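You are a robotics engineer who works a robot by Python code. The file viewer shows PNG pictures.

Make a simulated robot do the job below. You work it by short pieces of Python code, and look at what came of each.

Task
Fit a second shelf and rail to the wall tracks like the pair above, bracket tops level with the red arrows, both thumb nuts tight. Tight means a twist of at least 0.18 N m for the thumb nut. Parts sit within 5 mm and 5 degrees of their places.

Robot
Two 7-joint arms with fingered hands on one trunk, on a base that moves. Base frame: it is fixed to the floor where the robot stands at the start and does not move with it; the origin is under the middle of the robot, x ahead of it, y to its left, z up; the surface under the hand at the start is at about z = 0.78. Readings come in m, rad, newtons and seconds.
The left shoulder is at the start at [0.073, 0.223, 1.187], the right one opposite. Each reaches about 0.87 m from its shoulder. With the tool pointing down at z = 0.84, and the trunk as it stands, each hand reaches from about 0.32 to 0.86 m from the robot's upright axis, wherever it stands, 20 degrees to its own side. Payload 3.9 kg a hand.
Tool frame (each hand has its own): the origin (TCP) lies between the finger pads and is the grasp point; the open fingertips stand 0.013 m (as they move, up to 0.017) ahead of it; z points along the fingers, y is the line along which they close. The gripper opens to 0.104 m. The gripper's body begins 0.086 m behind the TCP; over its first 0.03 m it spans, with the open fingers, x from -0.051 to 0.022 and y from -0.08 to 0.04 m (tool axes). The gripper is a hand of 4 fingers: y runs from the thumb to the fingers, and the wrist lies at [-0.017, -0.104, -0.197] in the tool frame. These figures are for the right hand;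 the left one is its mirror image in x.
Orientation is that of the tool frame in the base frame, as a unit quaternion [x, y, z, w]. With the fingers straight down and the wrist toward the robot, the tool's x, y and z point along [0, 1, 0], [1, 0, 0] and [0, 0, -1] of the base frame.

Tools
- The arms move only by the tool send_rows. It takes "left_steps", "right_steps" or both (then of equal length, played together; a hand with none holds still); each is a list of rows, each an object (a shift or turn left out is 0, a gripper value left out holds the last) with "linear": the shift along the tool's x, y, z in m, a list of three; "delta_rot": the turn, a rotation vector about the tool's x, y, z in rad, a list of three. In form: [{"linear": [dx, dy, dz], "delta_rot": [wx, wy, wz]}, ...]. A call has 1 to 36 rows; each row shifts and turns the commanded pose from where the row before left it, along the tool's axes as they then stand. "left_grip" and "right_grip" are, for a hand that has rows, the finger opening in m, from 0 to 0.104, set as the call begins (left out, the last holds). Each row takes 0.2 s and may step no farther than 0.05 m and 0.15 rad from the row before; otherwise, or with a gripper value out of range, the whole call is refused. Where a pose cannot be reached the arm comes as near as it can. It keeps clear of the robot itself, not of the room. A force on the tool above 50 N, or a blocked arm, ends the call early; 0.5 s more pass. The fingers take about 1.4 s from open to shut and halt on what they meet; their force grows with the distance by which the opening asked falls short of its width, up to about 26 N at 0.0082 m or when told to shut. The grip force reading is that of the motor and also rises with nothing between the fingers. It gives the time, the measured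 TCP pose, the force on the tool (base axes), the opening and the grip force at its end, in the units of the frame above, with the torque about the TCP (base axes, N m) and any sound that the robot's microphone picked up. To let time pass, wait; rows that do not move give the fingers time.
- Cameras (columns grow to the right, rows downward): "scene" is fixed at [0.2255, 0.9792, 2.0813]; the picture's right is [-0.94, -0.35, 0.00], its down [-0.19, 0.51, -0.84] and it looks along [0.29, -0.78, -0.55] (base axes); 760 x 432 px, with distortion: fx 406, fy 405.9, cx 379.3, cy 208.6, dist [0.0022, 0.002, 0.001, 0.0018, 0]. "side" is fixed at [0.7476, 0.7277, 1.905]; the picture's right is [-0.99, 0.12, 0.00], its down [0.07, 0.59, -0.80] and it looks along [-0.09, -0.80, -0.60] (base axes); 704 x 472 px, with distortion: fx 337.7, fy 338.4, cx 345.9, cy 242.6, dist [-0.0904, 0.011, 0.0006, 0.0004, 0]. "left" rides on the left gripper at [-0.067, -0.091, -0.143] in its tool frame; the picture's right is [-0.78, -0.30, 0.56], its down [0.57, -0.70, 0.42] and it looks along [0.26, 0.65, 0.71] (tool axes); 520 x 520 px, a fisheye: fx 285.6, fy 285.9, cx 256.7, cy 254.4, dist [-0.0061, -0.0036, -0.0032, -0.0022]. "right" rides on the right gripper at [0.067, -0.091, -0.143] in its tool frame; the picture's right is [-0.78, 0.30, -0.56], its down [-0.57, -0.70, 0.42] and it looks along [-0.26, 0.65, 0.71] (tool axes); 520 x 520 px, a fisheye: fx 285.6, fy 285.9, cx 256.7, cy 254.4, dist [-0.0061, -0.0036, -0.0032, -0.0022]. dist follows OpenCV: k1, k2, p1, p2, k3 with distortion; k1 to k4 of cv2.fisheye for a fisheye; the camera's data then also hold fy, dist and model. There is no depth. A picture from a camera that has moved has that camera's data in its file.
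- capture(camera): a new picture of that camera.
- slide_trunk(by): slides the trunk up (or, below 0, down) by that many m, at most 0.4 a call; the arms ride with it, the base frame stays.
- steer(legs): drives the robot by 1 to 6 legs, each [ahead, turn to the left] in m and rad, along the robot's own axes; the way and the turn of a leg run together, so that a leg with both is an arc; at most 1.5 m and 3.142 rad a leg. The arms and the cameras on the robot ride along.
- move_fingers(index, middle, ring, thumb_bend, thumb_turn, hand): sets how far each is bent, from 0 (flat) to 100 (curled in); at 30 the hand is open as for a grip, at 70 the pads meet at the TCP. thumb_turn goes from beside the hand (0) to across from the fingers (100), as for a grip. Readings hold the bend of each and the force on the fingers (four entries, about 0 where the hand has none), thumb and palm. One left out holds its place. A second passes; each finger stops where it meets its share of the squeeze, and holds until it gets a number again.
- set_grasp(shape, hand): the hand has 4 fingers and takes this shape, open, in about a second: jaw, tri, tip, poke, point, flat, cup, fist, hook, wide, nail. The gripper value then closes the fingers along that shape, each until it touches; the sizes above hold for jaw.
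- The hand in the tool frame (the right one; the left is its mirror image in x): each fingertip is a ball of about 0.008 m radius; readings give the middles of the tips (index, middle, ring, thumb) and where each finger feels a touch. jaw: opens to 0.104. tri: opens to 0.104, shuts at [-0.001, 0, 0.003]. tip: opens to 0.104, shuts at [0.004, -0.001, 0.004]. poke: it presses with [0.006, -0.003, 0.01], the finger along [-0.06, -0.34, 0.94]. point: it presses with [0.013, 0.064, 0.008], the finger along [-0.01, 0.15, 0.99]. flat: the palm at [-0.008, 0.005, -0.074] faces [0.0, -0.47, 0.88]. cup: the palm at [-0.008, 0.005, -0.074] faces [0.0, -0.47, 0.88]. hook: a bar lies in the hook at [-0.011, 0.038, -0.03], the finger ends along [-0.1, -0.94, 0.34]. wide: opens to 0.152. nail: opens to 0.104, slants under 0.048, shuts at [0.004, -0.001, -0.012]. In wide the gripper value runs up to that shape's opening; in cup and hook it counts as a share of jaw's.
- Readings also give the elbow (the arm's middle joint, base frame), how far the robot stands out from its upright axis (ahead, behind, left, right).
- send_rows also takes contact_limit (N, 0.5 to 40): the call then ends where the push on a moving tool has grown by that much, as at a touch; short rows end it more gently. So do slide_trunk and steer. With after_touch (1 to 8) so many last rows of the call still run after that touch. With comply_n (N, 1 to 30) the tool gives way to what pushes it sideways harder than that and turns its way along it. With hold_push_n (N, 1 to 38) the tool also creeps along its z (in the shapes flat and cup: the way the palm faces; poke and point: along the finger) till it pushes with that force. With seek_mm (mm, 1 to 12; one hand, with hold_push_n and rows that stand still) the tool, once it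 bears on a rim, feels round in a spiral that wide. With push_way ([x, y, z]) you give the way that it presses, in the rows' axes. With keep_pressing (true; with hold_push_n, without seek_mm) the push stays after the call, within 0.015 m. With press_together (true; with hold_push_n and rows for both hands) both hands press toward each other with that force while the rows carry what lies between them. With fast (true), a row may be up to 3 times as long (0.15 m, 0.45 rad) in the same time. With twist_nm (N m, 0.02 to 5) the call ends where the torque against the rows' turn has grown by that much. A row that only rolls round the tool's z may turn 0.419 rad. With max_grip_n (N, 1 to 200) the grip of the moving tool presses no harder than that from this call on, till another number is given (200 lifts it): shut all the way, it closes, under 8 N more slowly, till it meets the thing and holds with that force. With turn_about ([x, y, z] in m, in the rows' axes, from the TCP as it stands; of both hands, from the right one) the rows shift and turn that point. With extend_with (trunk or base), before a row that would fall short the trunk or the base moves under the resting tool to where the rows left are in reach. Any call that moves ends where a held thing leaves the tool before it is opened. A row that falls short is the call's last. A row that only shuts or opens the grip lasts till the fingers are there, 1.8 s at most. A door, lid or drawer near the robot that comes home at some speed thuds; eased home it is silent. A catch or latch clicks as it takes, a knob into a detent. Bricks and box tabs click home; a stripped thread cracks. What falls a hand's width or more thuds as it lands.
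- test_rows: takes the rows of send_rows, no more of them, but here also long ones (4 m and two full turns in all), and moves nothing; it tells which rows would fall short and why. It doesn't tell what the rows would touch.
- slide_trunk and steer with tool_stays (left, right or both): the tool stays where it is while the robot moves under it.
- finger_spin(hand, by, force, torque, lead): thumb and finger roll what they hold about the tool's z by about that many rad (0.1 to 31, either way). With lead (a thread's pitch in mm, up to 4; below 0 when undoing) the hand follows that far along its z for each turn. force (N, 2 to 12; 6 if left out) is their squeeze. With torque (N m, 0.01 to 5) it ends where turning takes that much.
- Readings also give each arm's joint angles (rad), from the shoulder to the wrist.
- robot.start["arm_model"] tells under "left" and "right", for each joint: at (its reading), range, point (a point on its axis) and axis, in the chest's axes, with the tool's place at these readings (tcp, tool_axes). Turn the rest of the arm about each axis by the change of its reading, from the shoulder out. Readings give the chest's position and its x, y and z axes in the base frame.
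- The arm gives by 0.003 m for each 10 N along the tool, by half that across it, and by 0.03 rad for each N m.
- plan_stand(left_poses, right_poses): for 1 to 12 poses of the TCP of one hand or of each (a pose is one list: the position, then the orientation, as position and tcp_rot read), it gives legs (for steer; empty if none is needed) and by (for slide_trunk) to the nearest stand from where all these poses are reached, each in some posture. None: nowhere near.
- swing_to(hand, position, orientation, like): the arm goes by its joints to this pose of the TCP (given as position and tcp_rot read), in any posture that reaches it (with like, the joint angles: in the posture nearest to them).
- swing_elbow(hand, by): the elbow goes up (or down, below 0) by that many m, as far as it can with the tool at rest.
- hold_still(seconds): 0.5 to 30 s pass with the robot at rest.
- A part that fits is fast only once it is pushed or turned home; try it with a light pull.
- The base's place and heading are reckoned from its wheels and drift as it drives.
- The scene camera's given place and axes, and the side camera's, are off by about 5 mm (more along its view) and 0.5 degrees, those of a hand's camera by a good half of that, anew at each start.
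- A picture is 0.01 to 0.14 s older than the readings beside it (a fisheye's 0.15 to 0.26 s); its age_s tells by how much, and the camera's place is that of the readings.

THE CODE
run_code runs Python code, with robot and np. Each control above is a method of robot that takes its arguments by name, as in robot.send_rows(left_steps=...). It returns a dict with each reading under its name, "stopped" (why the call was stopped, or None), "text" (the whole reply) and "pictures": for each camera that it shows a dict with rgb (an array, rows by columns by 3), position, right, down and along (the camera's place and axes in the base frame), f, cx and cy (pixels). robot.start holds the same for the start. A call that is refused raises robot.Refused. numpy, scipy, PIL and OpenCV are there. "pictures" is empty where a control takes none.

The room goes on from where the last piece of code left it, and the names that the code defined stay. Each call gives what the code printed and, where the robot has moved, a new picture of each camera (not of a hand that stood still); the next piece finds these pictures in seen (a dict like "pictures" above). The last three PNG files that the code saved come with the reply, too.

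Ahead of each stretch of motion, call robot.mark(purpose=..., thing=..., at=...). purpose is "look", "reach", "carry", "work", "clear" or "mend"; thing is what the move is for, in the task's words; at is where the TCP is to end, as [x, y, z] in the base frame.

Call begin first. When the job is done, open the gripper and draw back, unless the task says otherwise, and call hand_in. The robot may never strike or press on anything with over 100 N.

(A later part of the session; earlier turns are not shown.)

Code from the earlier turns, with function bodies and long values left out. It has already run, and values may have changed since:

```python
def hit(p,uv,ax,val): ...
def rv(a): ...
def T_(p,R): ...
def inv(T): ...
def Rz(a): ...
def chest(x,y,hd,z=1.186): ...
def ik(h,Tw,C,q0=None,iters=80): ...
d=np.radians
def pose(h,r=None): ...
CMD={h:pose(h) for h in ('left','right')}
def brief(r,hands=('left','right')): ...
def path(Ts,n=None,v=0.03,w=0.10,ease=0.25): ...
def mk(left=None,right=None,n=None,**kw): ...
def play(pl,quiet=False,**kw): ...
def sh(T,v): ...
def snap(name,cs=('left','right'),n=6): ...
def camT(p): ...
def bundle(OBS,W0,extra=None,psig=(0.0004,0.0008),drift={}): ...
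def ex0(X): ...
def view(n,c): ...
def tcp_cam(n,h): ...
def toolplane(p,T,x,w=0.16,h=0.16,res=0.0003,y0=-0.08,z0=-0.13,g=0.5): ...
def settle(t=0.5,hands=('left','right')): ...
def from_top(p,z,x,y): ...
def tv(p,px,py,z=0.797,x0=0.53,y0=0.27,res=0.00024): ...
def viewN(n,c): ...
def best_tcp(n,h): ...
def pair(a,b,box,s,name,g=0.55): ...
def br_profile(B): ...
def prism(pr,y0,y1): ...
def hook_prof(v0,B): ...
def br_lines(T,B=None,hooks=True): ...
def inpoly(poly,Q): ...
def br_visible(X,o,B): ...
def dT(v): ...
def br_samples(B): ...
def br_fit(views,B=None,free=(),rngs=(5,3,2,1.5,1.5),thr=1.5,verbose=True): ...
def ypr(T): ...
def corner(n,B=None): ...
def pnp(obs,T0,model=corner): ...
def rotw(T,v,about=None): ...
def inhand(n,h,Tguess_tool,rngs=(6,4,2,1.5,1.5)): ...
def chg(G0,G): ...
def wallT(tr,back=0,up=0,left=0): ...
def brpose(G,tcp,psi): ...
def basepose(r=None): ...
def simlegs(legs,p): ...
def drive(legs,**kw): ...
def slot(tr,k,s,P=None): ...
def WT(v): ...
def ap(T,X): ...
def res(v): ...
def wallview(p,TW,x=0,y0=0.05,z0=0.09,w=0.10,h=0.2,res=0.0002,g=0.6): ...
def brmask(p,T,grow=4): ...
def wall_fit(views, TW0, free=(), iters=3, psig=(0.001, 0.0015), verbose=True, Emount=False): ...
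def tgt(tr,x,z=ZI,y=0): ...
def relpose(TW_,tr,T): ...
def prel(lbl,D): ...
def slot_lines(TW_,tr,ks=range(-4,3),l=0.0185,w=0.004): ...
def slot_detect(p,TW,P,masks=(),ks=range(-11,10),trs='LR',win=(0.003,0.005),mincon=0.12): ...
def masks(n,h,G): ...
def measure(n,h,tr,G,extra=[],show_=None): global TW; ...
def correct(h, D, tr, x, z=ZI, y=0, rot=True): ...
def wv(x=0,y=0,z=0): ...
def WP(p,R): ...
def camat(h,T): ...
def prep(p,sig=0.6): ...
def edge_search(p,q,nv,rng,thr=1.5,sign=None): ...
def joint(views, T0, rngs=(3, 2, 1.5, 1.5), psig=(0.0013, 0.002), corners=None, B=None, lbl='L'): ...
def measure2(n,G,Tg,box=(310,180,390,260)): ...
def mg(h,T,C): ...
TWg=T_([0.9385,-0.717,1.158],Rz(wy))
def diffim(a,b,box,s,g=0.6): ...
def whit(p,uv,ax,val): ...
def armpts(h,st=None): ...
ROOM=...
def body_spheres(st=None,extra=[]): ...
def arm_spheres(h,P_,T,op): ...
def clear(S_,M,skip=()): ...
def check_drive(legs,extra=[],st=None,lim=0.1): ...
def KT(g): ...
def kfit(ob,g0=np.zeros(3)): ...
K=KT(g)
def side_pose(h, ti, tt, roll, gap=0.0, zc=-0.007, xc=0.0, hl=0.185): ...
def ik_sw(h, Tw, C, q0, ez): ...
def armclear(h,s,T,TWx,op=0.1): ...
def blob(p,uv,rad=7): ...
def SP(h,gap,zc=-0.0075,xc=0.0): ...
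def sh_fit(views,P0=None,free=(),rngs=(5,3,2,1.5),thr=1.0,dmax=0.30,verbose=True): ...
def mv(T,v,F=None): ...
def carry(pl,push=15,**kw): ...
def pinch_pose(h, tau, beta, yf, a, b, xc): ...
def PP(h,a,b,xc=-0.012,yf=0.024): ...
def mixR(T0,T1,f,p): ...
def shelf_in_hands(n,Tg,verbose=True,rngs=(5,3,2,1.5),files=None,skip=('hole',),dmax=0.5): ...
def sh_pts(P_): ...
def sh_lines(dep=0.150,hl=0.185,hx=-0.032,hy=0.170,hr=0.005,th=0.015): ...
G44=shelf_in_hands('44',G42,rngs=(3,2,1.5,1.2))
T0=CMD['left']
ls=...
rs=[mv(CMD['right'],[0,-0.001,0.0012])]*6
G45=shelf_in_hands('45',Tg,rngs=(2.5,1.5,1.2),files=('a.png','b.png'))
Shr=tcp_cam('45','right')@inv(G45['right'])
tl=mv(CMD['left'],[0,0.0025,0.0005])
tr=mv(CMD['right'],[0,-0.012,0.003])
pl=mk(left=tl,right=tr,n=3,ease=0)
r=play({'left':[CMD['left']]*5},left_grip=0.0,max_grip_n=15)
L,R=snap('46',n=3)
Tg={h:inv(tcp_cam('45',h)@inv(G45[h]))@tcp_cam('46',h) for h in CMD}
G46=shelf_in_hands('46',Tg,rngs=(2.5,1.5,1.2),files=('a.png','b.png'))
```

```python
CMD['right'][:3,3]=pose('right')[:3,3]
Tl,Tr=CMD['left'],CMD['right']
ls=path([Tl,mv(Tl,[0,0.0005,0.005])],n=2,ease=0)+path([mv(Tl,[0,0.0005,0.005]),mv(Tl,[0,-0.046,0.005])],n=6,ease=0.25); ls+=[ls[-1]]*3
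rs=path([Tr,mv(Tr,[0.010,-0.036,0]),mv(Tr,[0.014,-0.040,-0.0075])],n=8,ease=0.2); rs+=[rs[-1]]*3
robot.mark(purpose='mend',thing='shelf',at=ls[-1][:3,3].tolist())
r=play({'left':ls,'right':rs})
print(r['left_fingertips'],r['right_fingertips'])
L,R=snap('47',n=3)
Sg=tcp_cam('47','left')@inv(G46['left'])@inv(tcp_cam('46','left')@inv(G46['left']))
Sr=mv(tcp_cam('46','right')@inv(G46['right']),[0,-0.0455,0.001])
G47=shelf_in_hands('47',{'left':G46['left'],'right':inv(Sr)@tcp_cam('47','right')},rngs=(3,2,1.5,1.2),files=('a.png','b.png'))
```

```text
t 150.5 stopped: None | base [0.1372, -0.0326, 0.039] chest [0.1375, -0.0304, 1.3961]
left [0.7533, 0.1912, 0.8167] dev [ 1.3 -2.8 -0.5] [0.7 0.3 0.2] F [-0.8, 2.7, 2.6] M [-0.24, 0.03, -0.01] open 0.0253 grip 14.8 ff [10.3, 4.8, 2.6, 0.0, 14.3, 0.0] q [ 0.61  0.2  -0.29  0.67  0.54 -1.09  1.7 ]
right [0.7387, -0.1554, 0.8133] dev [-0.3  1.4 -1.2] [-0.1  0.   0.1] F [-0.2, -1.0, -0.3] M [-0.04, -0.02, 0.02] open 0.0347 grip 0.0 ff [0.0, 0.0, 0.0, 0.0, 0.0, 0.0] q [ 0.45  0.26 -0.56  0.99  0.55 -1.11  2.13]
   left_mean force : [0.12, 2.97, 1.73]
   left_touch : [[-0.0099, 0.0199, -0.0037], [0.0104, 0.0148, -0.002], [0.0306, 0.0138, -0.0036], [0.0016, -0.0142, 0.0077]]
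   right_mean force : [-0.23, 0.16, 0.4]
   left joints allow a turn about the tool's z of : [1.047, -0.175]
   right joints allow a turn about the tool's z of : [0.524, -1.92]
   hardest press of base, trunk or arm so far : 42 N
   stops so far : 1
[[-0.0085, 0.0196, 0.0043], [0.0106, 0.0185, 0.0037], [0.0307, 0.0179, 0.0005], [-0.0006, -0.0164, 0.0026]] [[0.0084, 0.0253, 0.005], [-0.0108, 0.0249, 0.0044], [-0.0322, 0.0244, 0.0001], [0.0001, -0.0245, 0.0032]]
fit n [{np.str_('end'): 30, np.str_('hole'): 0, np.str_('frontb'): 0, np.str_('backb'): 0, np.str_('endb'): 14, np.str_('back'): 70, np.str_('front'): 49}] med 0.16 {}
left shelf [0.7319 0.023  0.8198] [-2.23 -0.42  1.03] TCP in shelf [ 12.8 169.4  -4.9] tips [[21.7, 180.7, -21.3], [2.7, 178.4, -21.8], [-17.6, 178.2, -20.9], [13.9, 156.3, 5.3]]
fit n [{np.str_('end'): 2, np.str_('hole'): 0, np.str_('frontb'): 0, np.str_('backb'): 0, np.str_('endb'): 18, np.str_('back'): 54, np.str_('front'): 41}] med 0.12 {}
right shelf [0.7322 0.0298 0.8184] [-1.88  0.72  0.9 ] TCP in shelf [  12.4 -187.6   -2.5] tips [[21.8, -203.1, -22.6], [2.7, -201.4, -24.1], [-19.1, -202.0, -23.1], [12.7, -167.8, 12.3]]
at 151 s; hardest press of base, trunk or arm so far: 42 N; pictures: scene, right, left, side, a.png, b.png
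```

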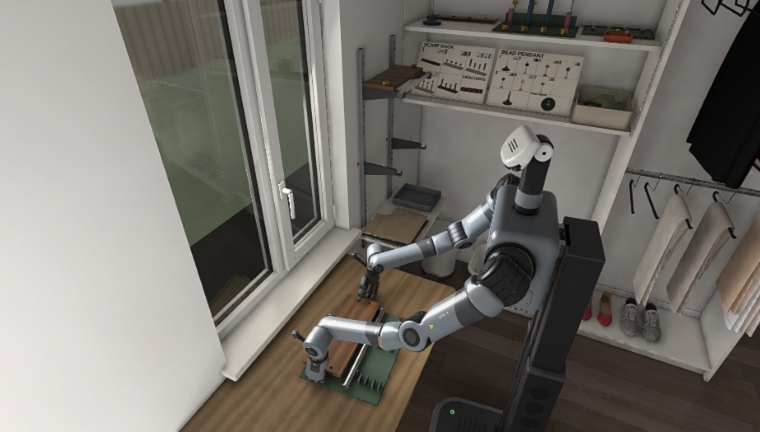

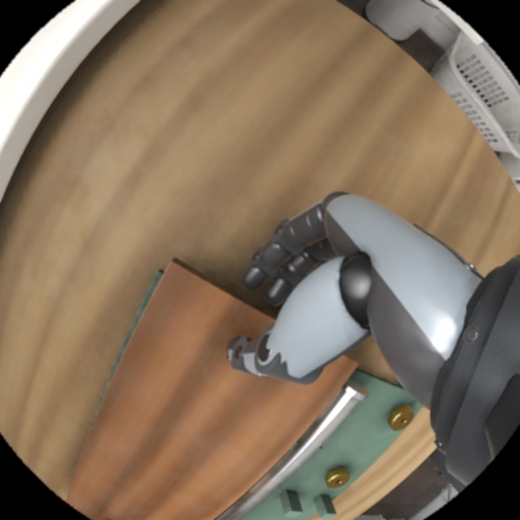

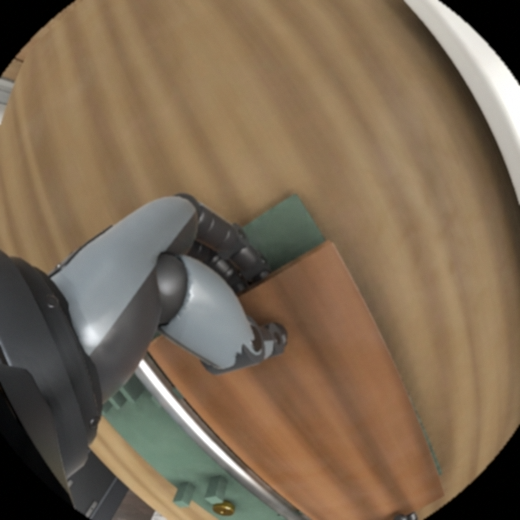

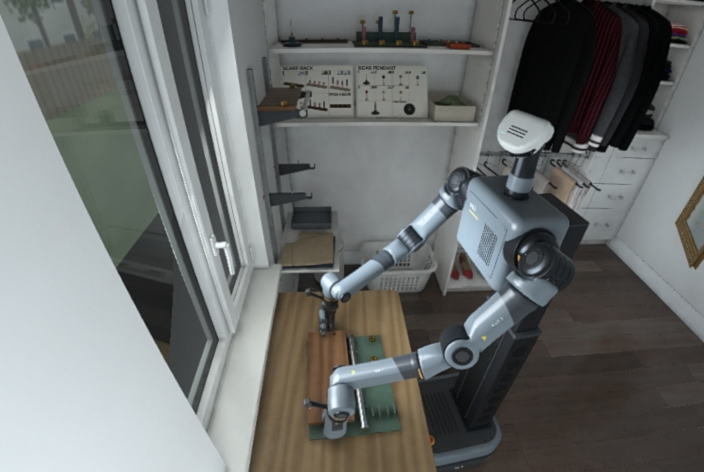

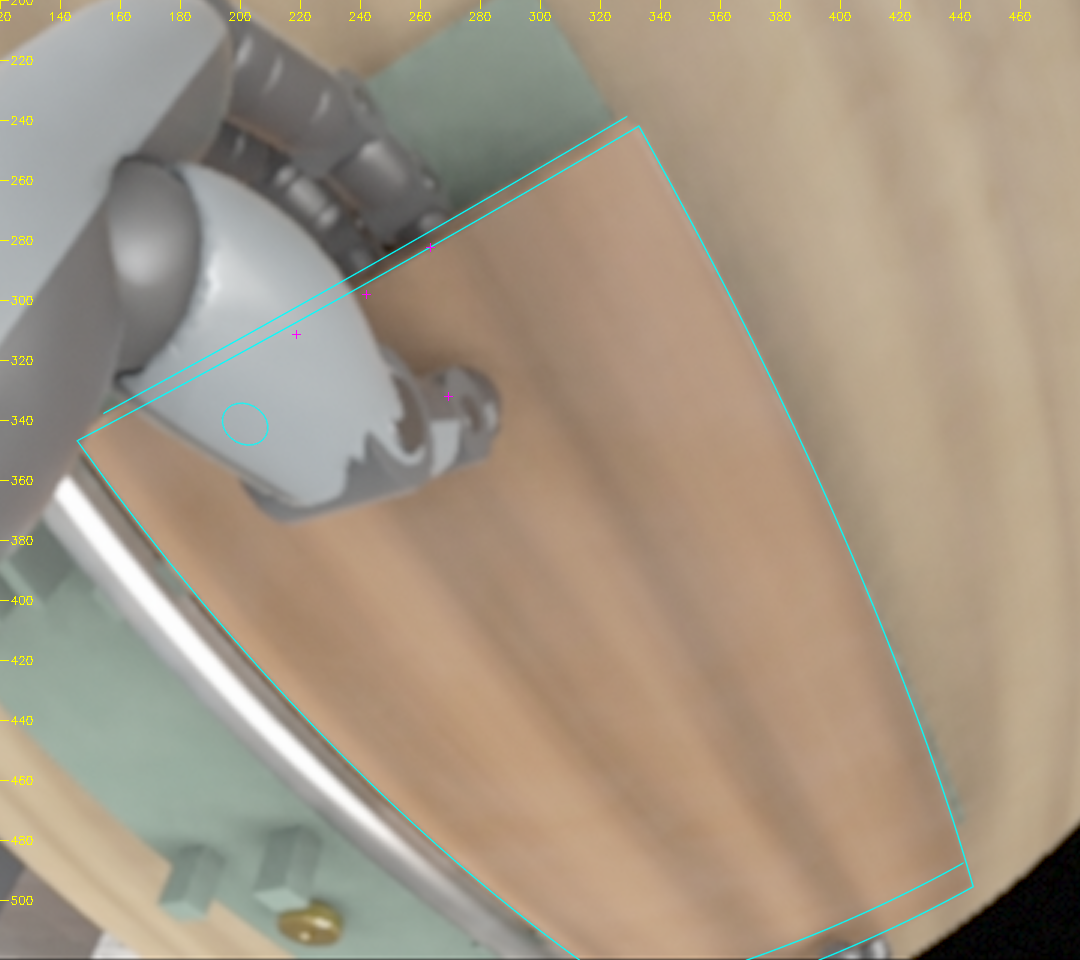

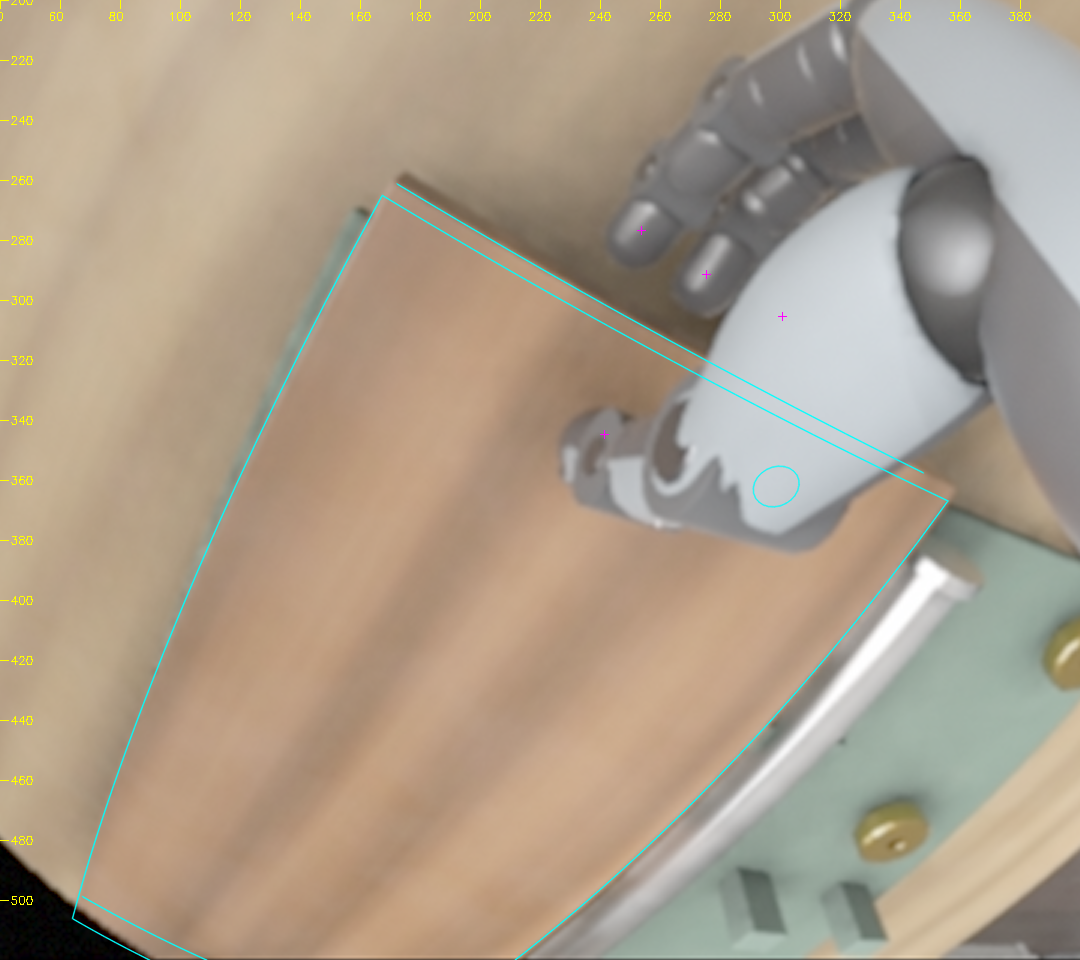

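```python
G47['right']=T_([0,0.0037,0],np.eye(3))@G47['right']
tr=mv(CMD['right'],[0,0.012,-0.0003])
robot.mark(purpose='mend',thing='shelf',at=tr[:3,3].tolist())
r=play(mk(right=tr,n=3,ease=0),quiet=True); print(r['stopped'],r['right_finger forces'],r['right_wrist_force'])
r=play({'right':[CMD['right']]*5},right_grip=0.0,max_grip_n=15); brief(r,['left'])
print(r['left_fingertips'],r['right_fingertips'])
L,R=snap('48',n=3)
G48=shelf_in_hands('48',{'left':G47['left'],'right':inv(tcp_cam('47','right')@inv(G47['right']))@tcp_cam('48','right')},rngs=(2.5,1.5,1.2),files=('a.png','b.png'))
```

```text
None [0.4, 0.7, 0.0, 0.0, 0.1, 0.0] [0.8, 0.1, 0.3]
t 153.2 stopped: None | base [0.1372, -0.0326, 0.039] chest [0.1379, -0.0308, 1.3947]
right [0.7389, -0.146, 0.8128] dev [-0.5 -1.2 -1.4] [0.4 0.3 0.2] F [-1.1, -2.2, 0.2] M [0.32, -0.06, -0.02] open 0.0254 grip 14.8 ff [8.5, 3.9, 2.6, 0.0, 11.7, 0.1] q [ 0.46  0.24 -0.56  0.97  0.54 -1.1   2.14]
   left_mean force : [-0.27, 3.0, 1.05]
   left_touch : [[-0.0109, 0.02, -0.0045], [0.0112, 0.0151, -0.0012], [0.0299, 0.0138, -0.0033], [0.0007, -0.0145, 0.0069]]
   right_mean force : [-0.21, -1.07, 0.13]
   right_touch : [[0.0094, 0.0188, -0.0012], [-0.0111, 0.0153, -0.0013], [-0.0316, 0.017, -0.0056], [-0.0031, -0.0148, 0.0078]]
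   right joints allow a turn about the tool's z of : [0.524, -1.92]
   hardest press of base, trunk or arm so far : 42 N
   stops so far : 1
t 153.2 stopped: None | base [0.1372, -0.0326, 0.039] chest [0.1379, -0.0308, 1.3947]
left [0.7531, 0.1898, 0.8186] dev [ 1.1 -4.2  1.4] [0.6 0.5 0.3] F [1.3, 2.6, -0.8] M [-0.25, 0.04, -0.07] open 0.0246 grip 15.5 ff [10.7, 5.1, 2.9, 0.0, 13.2, 0.1] q [ 0.61  0.2  -0.29  0.68  0.54 -1.1   1.71]
   left_mean force : [-0.27, 3.0, 1.05]
   left_touch : [[-0.0109, 0.02, -0.0045], [0.0112, 0.0151, -0.0012], [0.0299, 0.0138, -0.0033], [0.0007, -0.0145, 0.0069]]
   right_mean force : [-0.21, -1.07, 0.13]
   right_touch : [[0.0094, 0.0188, -0.0012], [-0.0111, 0.0153, -0.0013], [-0.0316, 0.017, -0.0056], [-0.0031, -0.0148, 0.0078]]
   right joints allow a turn about the tool's z of : [0.524, -1.92]
   hardest press of base, trunk or arm so far : 42 N
   stops so far : 1
[[-0.0085, 0.0196, 0.0043], [0.0106, 0.0185, 0.0037], [0.0307, 0.0179, 0.0005], [-0.0006, -0.0164, 0.0026]] [[0.0096, 0.0222, 0.0047], [-0.0112, 0.0196, 0.0032], [-0.031, 0.0197, -0.0004], [0.0005, -0.0171, 0.0021]]
fit n [{np.str_('end'): 28, np.str_('hole'): 0, np.str_('frontb'): 0, np.str_('backb'): 0, np.str_('endb'): 14, np.str_('back'): 70, np.str_('front'): 49}] med 0.14 {}
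left shelf [0.7337 0.0216 0.8198] [-2.21 -0.71  1.09] TCP in shelf [ 12.7 169.4  -5.3] tips [[21.5, 180.7, -21.8], [2.5, 178.5, -22.1], [-17.8, 178.3, -21.2], [13.8, 156.4, 4.9]]
fit n [{np.str_('end'): 16, np.str_('hole'): 0, np.str_('frontb'): 0, np.str_('backb'): 0, np.str_('endb'): 12, np.str_('back'): 55, np.str_('front'): 43}] med 0.11 {}
right shelf [0.7324 0.0256 0.818 ] [-1.9   0.68  0.9 ] TCP in shelf [  12.2 -172.2   -4.2] tips [[22.6, -185.7, -22.0], [1.8, -182.9, -21.5], [-18.4, -183.5, -21.2], [12.9, -158.6, 6.3]]
at 153 s; hardest press of base, trunk or arm so far: 42 N; pictures: scene, right, side, a.png, b.png
```

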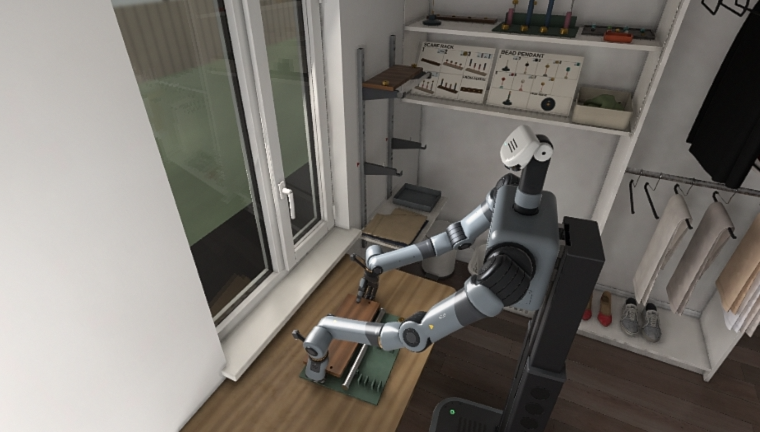

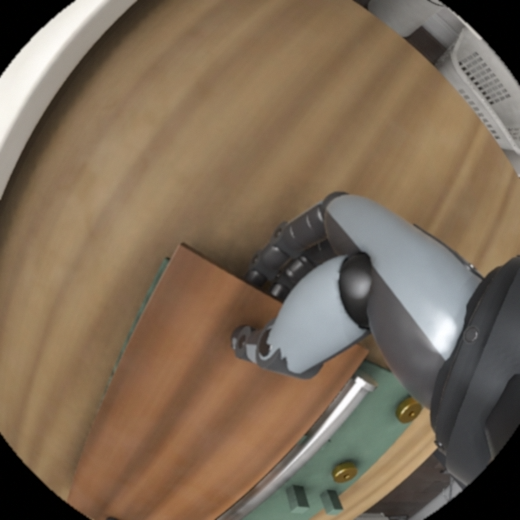

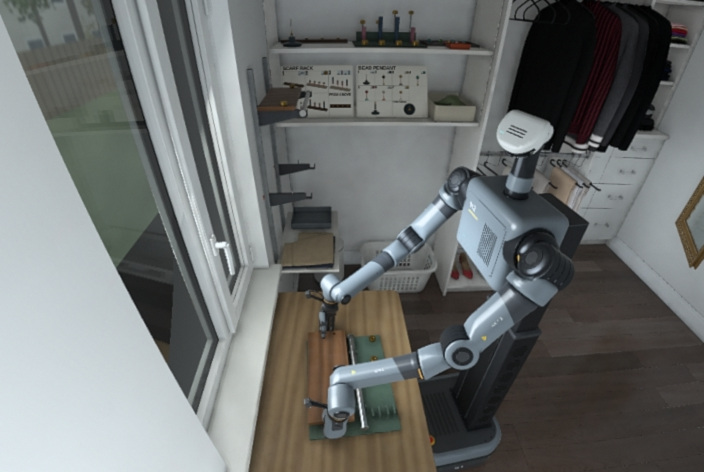

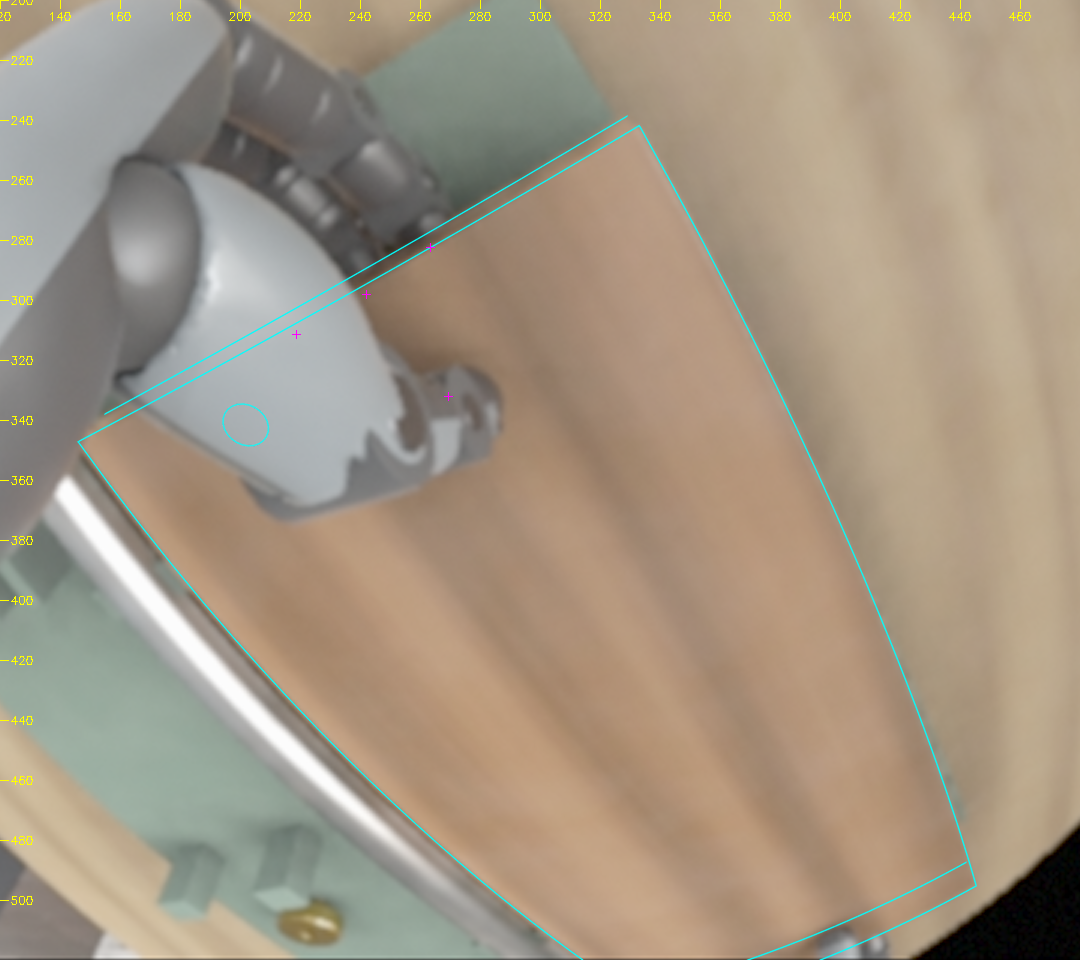

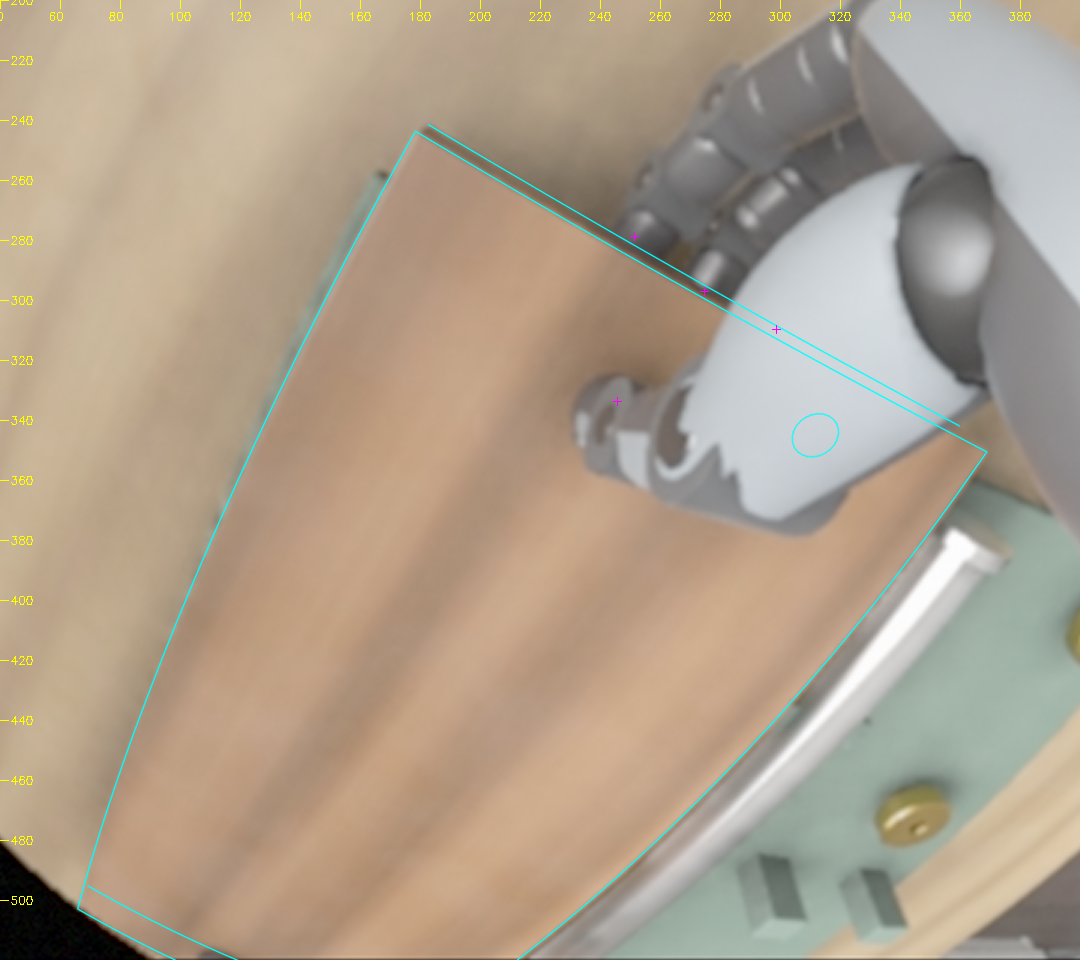

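```python
for h in CMD: CMD[h][:3,3]=best_tcp('48',h)[:3,3]
SHc=T_([0.733,0.0240,0.819],Rz(d(-2.0))@rv([d(0.95),0,0]))
GH={h:inv(SHc)@CMD[h] for h in CMD}
def both(Ss,**kw):
    x=path([SHc]+(Ss if isinstance(Ss,list) else [Ss]),**kw); return x,{h:[T@GH[h] for T in x] for h in GH}
def goshelf(Ss,still=2,pk={},**kw):
    global SHc
    x,pl=both(Ss,**pk)
    for h in pl: pl[h]+=[pl[h][-1]]*still
    r=play(pl,**kw); SHc=x[-1]; print('elbows',r['left_elbow'],r['right_elbow'],'bend',r['left_bend'],r['right_bend']); return r
S1=T_([0.731,0.024,0.844],Rz(d(-2.0)))
robot.mark(purpose='carry',thing='shelf',at=(S1@GH['left'])[:3,3].tolist())
r=goshelf(S1,still=3,pk=dict(n=6,ease=0.35))
L,R=snap('49',n=3); G49=shelf_in_hands('49',G48,rngs=(2.5,1.5,1.2),files=('a.png','b.png'))
```

```text
t 155.3 stopped: None | base [0.1372, -0.0326, 0.039] chest [0.1384, -0.0308, 1.3947]
left [0.7513, 0.1916, 0.8385] dev [ 0.   1.  -1.6] [0.5 0.3 0.3] F [0.5, -0.1, -2.6] M [-0.37, -0.03, -0.03] open 0.0242 grip 15.1 ff [11.2, 2.1, 3.3, 0.0, 13.4, 0.1] q [ 0.54  0.22 -0.26  0.84  0.52 -1.19  1.73]
right [0.7365, -0.1457, 0.8398] dev [-0.5  0.3  0.3] [-0.   0.3  0.4] F [0.6, -0.4, -3.6] M [0.42, -0.01, -0.09] open 0.0252 grip 15.7 ff [9.2, 4.3, 3.5, 0.0, 14.1, 0.0] q [ 0.42  0.26 -0.54  1.12  0.5  -1.21  2.19]
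   left_mean force : [-0.32, 0.09, -2.38]
   left_touch : [[-0.0084, 0.0199, -0.004], [0.0117, 0.015, -0.0021], [0.03, 0.0142, -0.0034], [0.0013, -0.0139, 0.0067]]
   right_mean force : [0.17, -0.25, -2.93]
   right_touch : [[0.0095, 0.0184, -0.0007], [-0.0113, 0.0156, -0.0005], [-0.0314, 0.0166, -0.0052], [-0.0035, -0.0167, 0.0079]]
   left joints allow a turn about the tool's z of : [1.222, -0.175]
   right joints allow a turn about the tool's z of : [0.698, -2.269]
   hardest press of base, trunk or arm so far : 42 N
   stops so far : 1
elbows [0.3821, 0.2342, 1.1676] [0.3663, -0.2954, 1.15] bend [60.0, 62.0, 62.0, 61.0, 100.0] [60.0, 61.0, 61.0, 61.0, 100.0]
fit n [{np.str_('end'): 23, np.str_('hole'): 0, np.str_('frontb'): 0, np.str_('backb'): 0, np.str_('endb'): 14, np.str_('back'): 70, np.str_('front'): 49}] med 0.17 {}
left shelf [0.7321 0.0221 0.8434] [-2.13 -0.54 -0.13] TCP in shelf [ 12.7 169.7  -5.1] tips [[21.5, 181.0, -21.5], [2.5, 178.8, -22.0], [-17.8, 178.7, -21.1], [13.8, 155.5, 6.8]]
fit n [{np.str_('end'): 16, np.str_('hole'): 0, np.str_('frontb'): 0, np.str_('backb'): 0, np.str_('endb'): 14, np.str_('back'): 56, np.str_('front'): 43}] med 0.1 {}
right shelf [0.7307 0.0252 0.8425] [-1.77  1.2  -0.17] TCP in shelf [  12.3 -172.7   -3.8] tips [[22.8, -186.3, -21.5], [2.3, -183.3, -20.4], [-17.4, -182.1, -21.1], [13.0, -159.1, 6.7]]
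at 155 s; hardest press of base, trunk or arm so far: 42 N; pictures: scene, right, left, side, a.png, b.png
```

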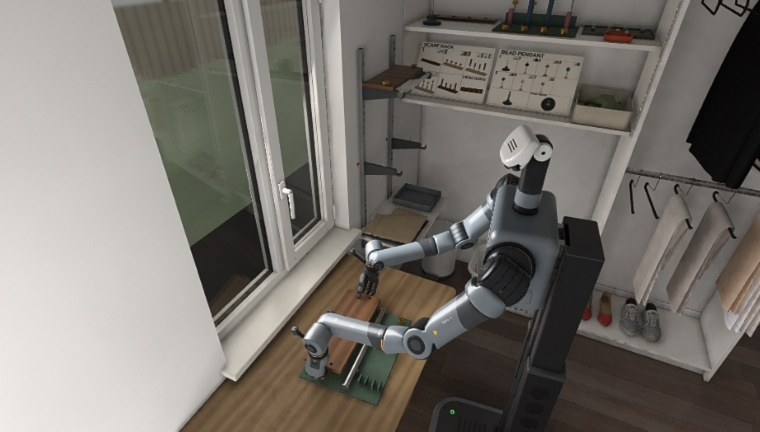

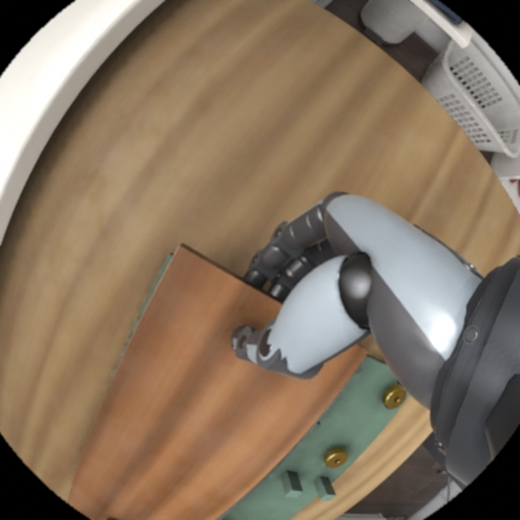

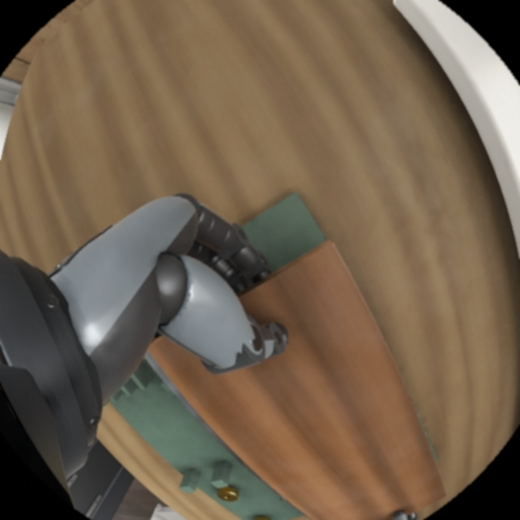

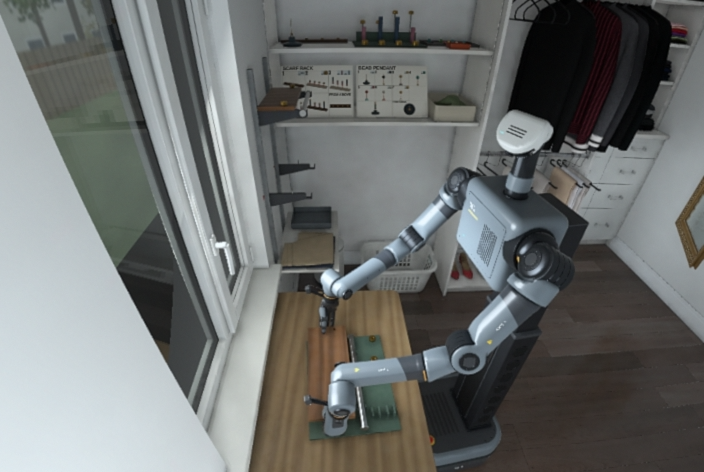

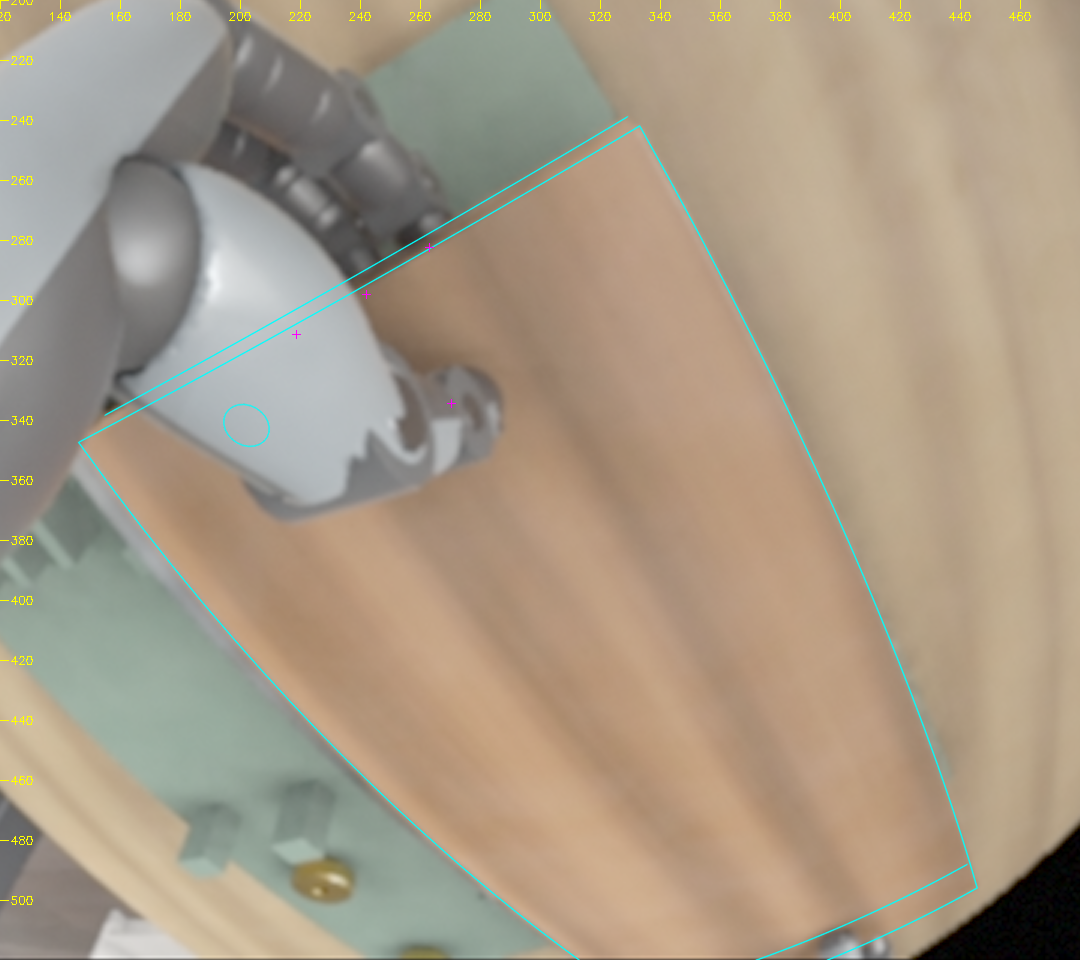

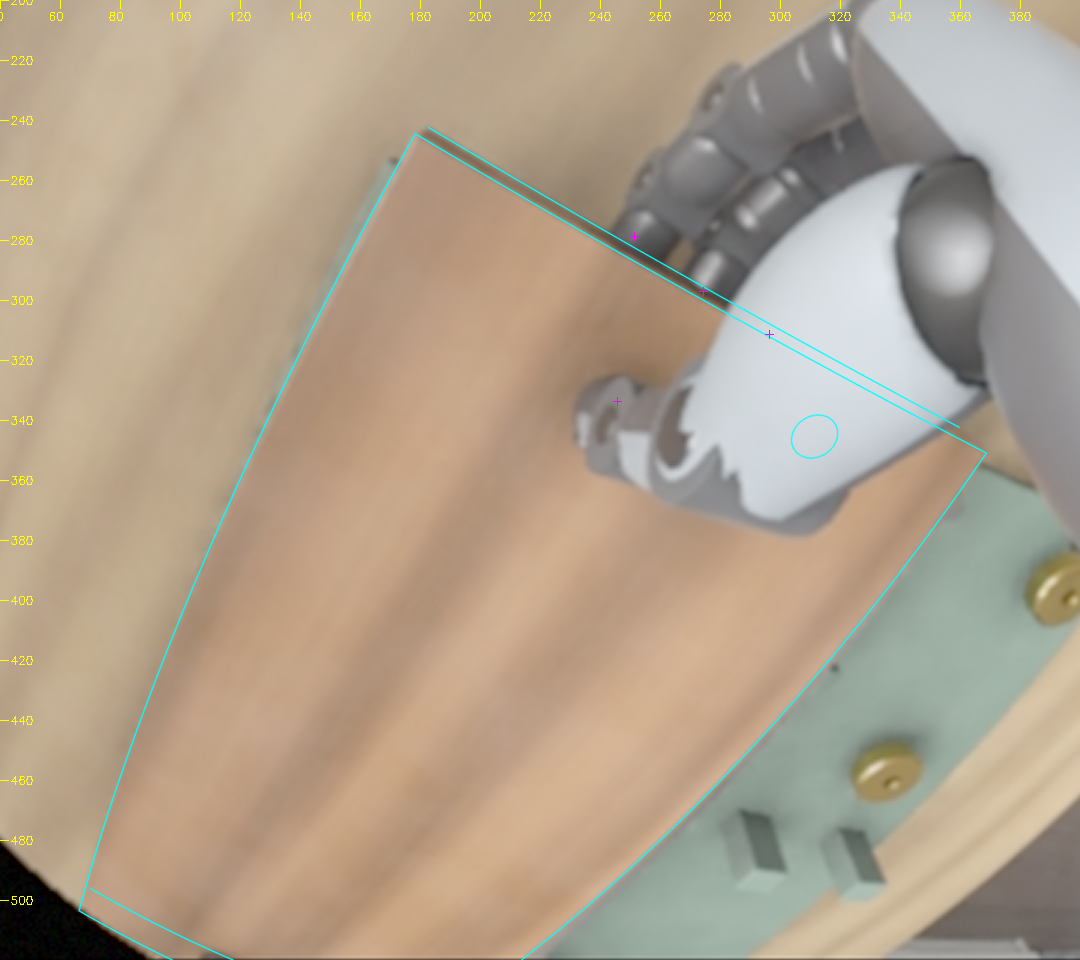

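```python
TW=K@TWg; WV={}
print('TW',TW[:3,3].round(4),ypr(TW))
ROOM['upL']=((-0.10,-0.008,0.322),(0,0.008,0.42)); ROOM['upR']=((-0.10,-0.348,0.322),(0,-0.332,0.42))
ROOM['upL2']=((-0.201,-0.008,0.343),(-0.10,0.008,0.42)); ROOM['upR2']=((-0.201,-0.348,0.343),(-0.10,-0.332,0.42))
def armclear(h,s,T,TWx,op=0.025):
    c=clear(arm_spheres(h,s['P'],T,op),inv(TWx)); return {k:(round(float(v[0]),3),v[1][-5:]) for k,v in c.items() if k in('closet shelf','closet things','upper','upR','upL','upR2','upL2','wall')and v[0]<0.05}
for bx,by,hd,cz in [(0.17,-0.66,-12,1.48),(0.15,-0.68,-8,1.48),(0.13,-0.70,-5,1.48),(0.18,-0.64,-15,1.48),(0.16,-0.66,-8,1.48)]:
    C=chest(bx,by,d(hd),cz); print(bx,by,hd,cz)
    for p in((-0.077,-0.17,0.02),(-0.077,-0.17,0.062),(-0.14,-0.15,0.07),(-0.20,-0.13,0.07)):
        T=TWg@T_(p,np.eye(3))@GH['right']
        s=ik_sw('right',T,C,np.array([0.7,0.3,-0.3,1.4,0.3,-1.6,1.6]),1.1); s2=ik('right',T,C,s['q']); print('  R',p,'err',s['err'],'m',s['margin'],np.round(s['q'],2),'el',ap(inv(TWg),[s['elbow']])[0].round(2),armclear('right',s,T,TWg),'| free el',ap(inv(TWg),[s2['elbow']])[0].round(2))
        s=ik('left',TWg@T_(p,np.eye(3))@GH['left'],C,np.array([0.7,0.5,-0.5,1.4,0.3,-1.6,2.0])); print('  L',s['err'],s['margin'],np.round(s['q'],2))
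```

```text
TW [ 0.9429 -0.7208  1.158 ] [-4.99  0.    0.  ]
0.17 -0.66 -12 1.48
  R (-0.077, -0.17, 0.02) err 0.002 m 0.45 [ 1.06  0.35 -0.18  0.65  0.61 -1.56  1.64] el [-0.45 -0.31  0.23] {'closet shelf': (0.045, 'wrist'), 'closet things': (0.044, 'wrist'), 'wall': (0.015, ' hand')} | free el [-0.45 -0.33  0.23]
  L 0.0 0.34 [ 0.84  0.26 -0.39  1.19  0.62 -1.67  2.31]
  R (-0.077, -0.17, 0.062) err 0.0018 m 0.34 [ 1.08  0.35 -0.1   0.72  0.55 -1.67  1.65] el [-0.45 -0.31  0.23] {'closet things': (0.044, 'wrist'), 'wall': (0.015, ' hand'), 'upR': (0.016, 'wrist'), 'upper': (0.043, 'wrist'), 'upR2': (0.032, 'wrist')} | free el [-0.45 -0.33  0.24]
  L 0.0 0.29 [ 0.91  0.36 -0.47  1.26  0.77 -1.72  2.4 ]
  R (-0.14, -0.15, 0.07) err 0.0006 m 0.07 [ 0.81  0.22  0.09  1.24  0.34 -1.93  1.68] el [-0.49 -0.3   0.15] {'upR': (0.033, 'wrist'), 'upper': (0.03, 'wrist'), 'upR2': (0.015, 'wrist')} | free el [-0.52 -0.42  0.22]
  L 0.0 0.29 [ 0.78  0.62 -0.6   1.67  0.98 -1.72  2.62]
  R (-0.2, -0.13, 0.07) err 0.0005 m 0.0 [ 0.59  0.38 -0.1   1.64  0.61 -2.01  1.91] el [-0.55 -0.35  0.12] {'upper': (0.034, 'wrist'), 'upR2': (0.017, 'wrist')} | free el [-0.56 -0.48  0.27]
  L 0.0 0.25 [ 0.67  0.81 -0.62  1.97  1.07 -1.7   2.75]
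0.15 -0.68 -8 1.48
  R (-0.077, -0.17, 0.02) err 0.0019 m 0.44 [ 1.04  0.38 -0.14  0.66  0.58 -1.57  1.66] el [-0.45 -0.32  0.22] {'closet shelf': (0.045, 'wrist'), 'closet things': (0.044, 'wrist'), 'wall': (0.015, ' hand')} | free el [-0.45 -0.33  0.23]
  L 0.0 0.42 [ 0.98  0.22 -0.45  0.97  0.69 -1.58  2.24]
  R (-0.077, -0.17, 0.062) err 0.0017 m 0.33 [ 1.06  0.38 -0.07  0.74  0.53 -1.67  1.67] el [-0.45 -0.32  0.23] {'closet things': (0.044, 'wrist'), 'wall': (0.015, ' hand'), 'upR': (0.016, 'wrist'), 'upper': (0.043, 'wrist'), 'upR2': (0.032, 'wrist')} | free el [-0.45 -0.34  0.24]
  L 0.0 0.36 [ 1.03  0.29 -0.51  1.05  0.79 -1.65  2.3 ]
  R (-0.14, -0.15, 0.07) err 0.0006 m 0.07 [ 0.8   0.25  0.11  1.25  0.33 -1.93  1.71] el [-0.49 -0.31  0.15] {'upR': (0.033, 'wrist'), 'upper': (0.03, 'wrist'), 'upR2': (0.015, 'wrist')} | free el [-0.51 -0.43  0.22]
  L 0.0 0.33 [ 0.88  0.56 -0.65  1.52  1.   -1.68  2.53]
  R (-0.2, -0.13, 0.07) err 0.0005 m 0.0 [ 0.57  0.4  -0.07  1.64  0.6  -2.01  1.95] el [-0.54 -0.36  0.12] {'upper': (0.034, 'wrist'), 'upR2': (0.017, 'wrist')} | free el [-0.56 -0.49  0.27]
  L 0.0 0.33 [ 0.78  0.77 -0.7   1.84  1.11 -1.65  2.68]
0.13 -0.7 -5 1.48
  R (-0.077, -0.17, 0.02) err 0.0021 m 0.46 [ 1.05  0.41 -0.17  0.63  0.62 -1.55  1.69] el [-0.46 -0.33  0.23] {'closet shelf': (0.045, 'wrist'), 'closet things': (0.044, 'wrist'), 'wall': (0.015, ' hand')} | free el [-0.46 -0.34  0.23]
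  L 0.0 0.53 [ 1.14  0.17 -0.52  0.69  0.78 -1.48  2.14]
  R (-0.077, -0.17, 0.062) err 0.0019 m 0.35 [ 1.07  0.41 -0.08  0.71  0.55 -1.65  1.7 ] el [-0.45 -0.33  0.23] {'closet things': (0.044, 'wrist'), 'wall': (0.015, ' hand'), 'upR': (0.016, 'wrist'), 'upper': (0.043, 'wrist'), 'upR2': (0.032, 'wrist')} | free el [-0.45 -0.35  0.24]
  L 0.0 0.44 [ 1.16  0.22 -0.52  0.79  0.82 -1.56  2.18]
  R (-0.14, -0.15, 0.07) err 0.0006 m 0.09 [ 0.8   0.27  0.12  1.23  0.33 -1.92  1.74] el [-0.49 -0.32  0.15] {'upR': (0.033, 'wrist'), 'upper': (0.03, 'wrist'), 'upR2': (0.016, 'wrist')} | free el [-0.51 -0.43  0.21]
  L 0.0 0.36 [ 0.96  0.51 -0.68  1.37  1.01 -1.65  2.44]
  R (-0.2, -0.13, 0.07) err 0.0005 m 0.0 [ 0.58  0.38 -0.04  1.62  0.57 -2.01  1.96] el [-0.54 -0.36  0.12] {'upper': (0.034, 'wrist'), 'upR2': (0.017, 'wrist')} | free el [-0.55 -0.5   0.26]
  L 0.0 0.39 [ 0.86  0.74 -0.75  1.72  1.14 -1.62  2.6 ]
0.18 -0.64 -15 1.48
  R (-0.077, -0.17, 0.02) err 0.003 m 0.51 [ 1.14  0.37 -0.36  0.54  0.78 -1.5   1.62] el [-0.45 -0.3   0.24] {'closet shelf': (0.045, 'wrist'), 'closet things': (0.045, 'wrist'), 'wall': (0.015, ' hand')} | free el [-0.45 -0.31  0.26]
  L 0.0 0.29 [ 0.78  0.25 -0.33  1.27  0.56 -1.71  2.34]
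  R (-0.077, -0.17, 0.062) err 0.0024 m 0.39 [ 1.15  0.36 -0.22  0.62  0.66 -1.61  1.62] el [-0.45 -0.31  0.25] {'closet things': (0.044, 'wrist'), 'wall': (0.015, ' hand'), 'upR': (0.016, 'wrist'), 'upper': (0.043, 'wrist'), 'upR2': (0.032, 'wrist')} | free el [-0.45 -0.32  0.26]
  L 0.0 0.25 [ 0.84  0.36 -0.41  1.34  0.72 -1.76  2.43]
  R (-0.14, -0.15, 0.07) err 0.0007 m 0.09 [ 0.85  0.22  0.07  1.19  0.35 -1.91  1.64] el [-0.49 -0.29  0.16] {'upR': (0.033, 'wrist'), 'upper': (0.03, 'wrist'), 'upR2': (0.015, 'wrist')} | free el [-0.52 -0.41  0.22]
  L 0.0 0.24 [ 0.72  0.61 -0.54  1.73  0.93 -1.77  2.66]
  R (-0.2, -0.13, 0.07) err 0.0005 m 0.0 [ 0.62  0.35 -0.09  1.59  0.58 -2.01  1.85] el [-0.55 -0.33  0.12] {'upper': (0.034, 'wrist'), 'upR2': (0.017, 'wrist')} | free el [-0.57 -0.46  0.27]
  L 0.0 0.21 [ 0.6   0.78 -0.57  2.02  1.03 -1.74  2.8 ]
0.16 -0.66 -8 1.48
  R (-0.077, -0.17, 0.02) err 0.0017 m 0.42 [ 1.01  0.4  -0.09  0.7   0.55 -1.59  1.63] el [-0.45 -0.31  0.22] {'closet shelf': (0.045, 'wrist'), 'closet things': (0.044, 'wrist'), 'wall': (0.015, ' hand')} | free el [-0.45 -0.32  0.22]
  L 0.0 0.41 [ 0.97  0.19 -0.46  1.    0.67 -1.59  2.28]
  R (-0.077, -0.17, 0.062) err 0.0016 m 0.31 [ 1.03  0.4  -0.03  0.77  0.51 -1.69  1.64] el [-0.45 -0.31  0.22] {'closet things': (0.044, 'wrist'), 'wall': (0.015, ' hand'), 'upR': (0.016, 'wrist'), 'upper': (0.043, 'wrist'), 'upR2': (0.032, 'wrist')} | free el [-0.45 -0.33  0.23]
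  L 0.0 0.35 [ 1.02  0.26 -0.51  1.07  0.77 -1.66  2.34]
  R (-0.14, -0.15, 0.07) err 0.0006 m 0.06 [ 0.78  0.27  0.14  1.27  0.33 -1.95  1.67] el [-0.49 -0.3   0.15] {'upR': (0.033, 'wrist'), 'upper': (0.03, 'wrist'), 'upR2': (0.015, 'wrist')} | free el [-0.52 -0.43  0.22]
  L 0.0 0.29 [ 0.87  0.5  -0.63  1.53  0.94 -1.72  2.55]
  R (-0.2, -0.13, 0.07) err 0.0005 m 0.0 [ 0.54  0.44 -0.05  1.66  0.64 -2.01  1.93] el [-0.54 -0.35  0.12] {'upper': (0.034, 'wrist'), 'upR2': (0.017, 'wrist')} | free el [-0.56 -0.48  0.28]
  L 0.0 0.3 [ 0.76  0.7  -0.68  1.85  1.05 -1.7   2.7 ]
at 155 s; hardest press of base, trunk or arm so far: 42 N; pictures: none, as the robot has not moved
```

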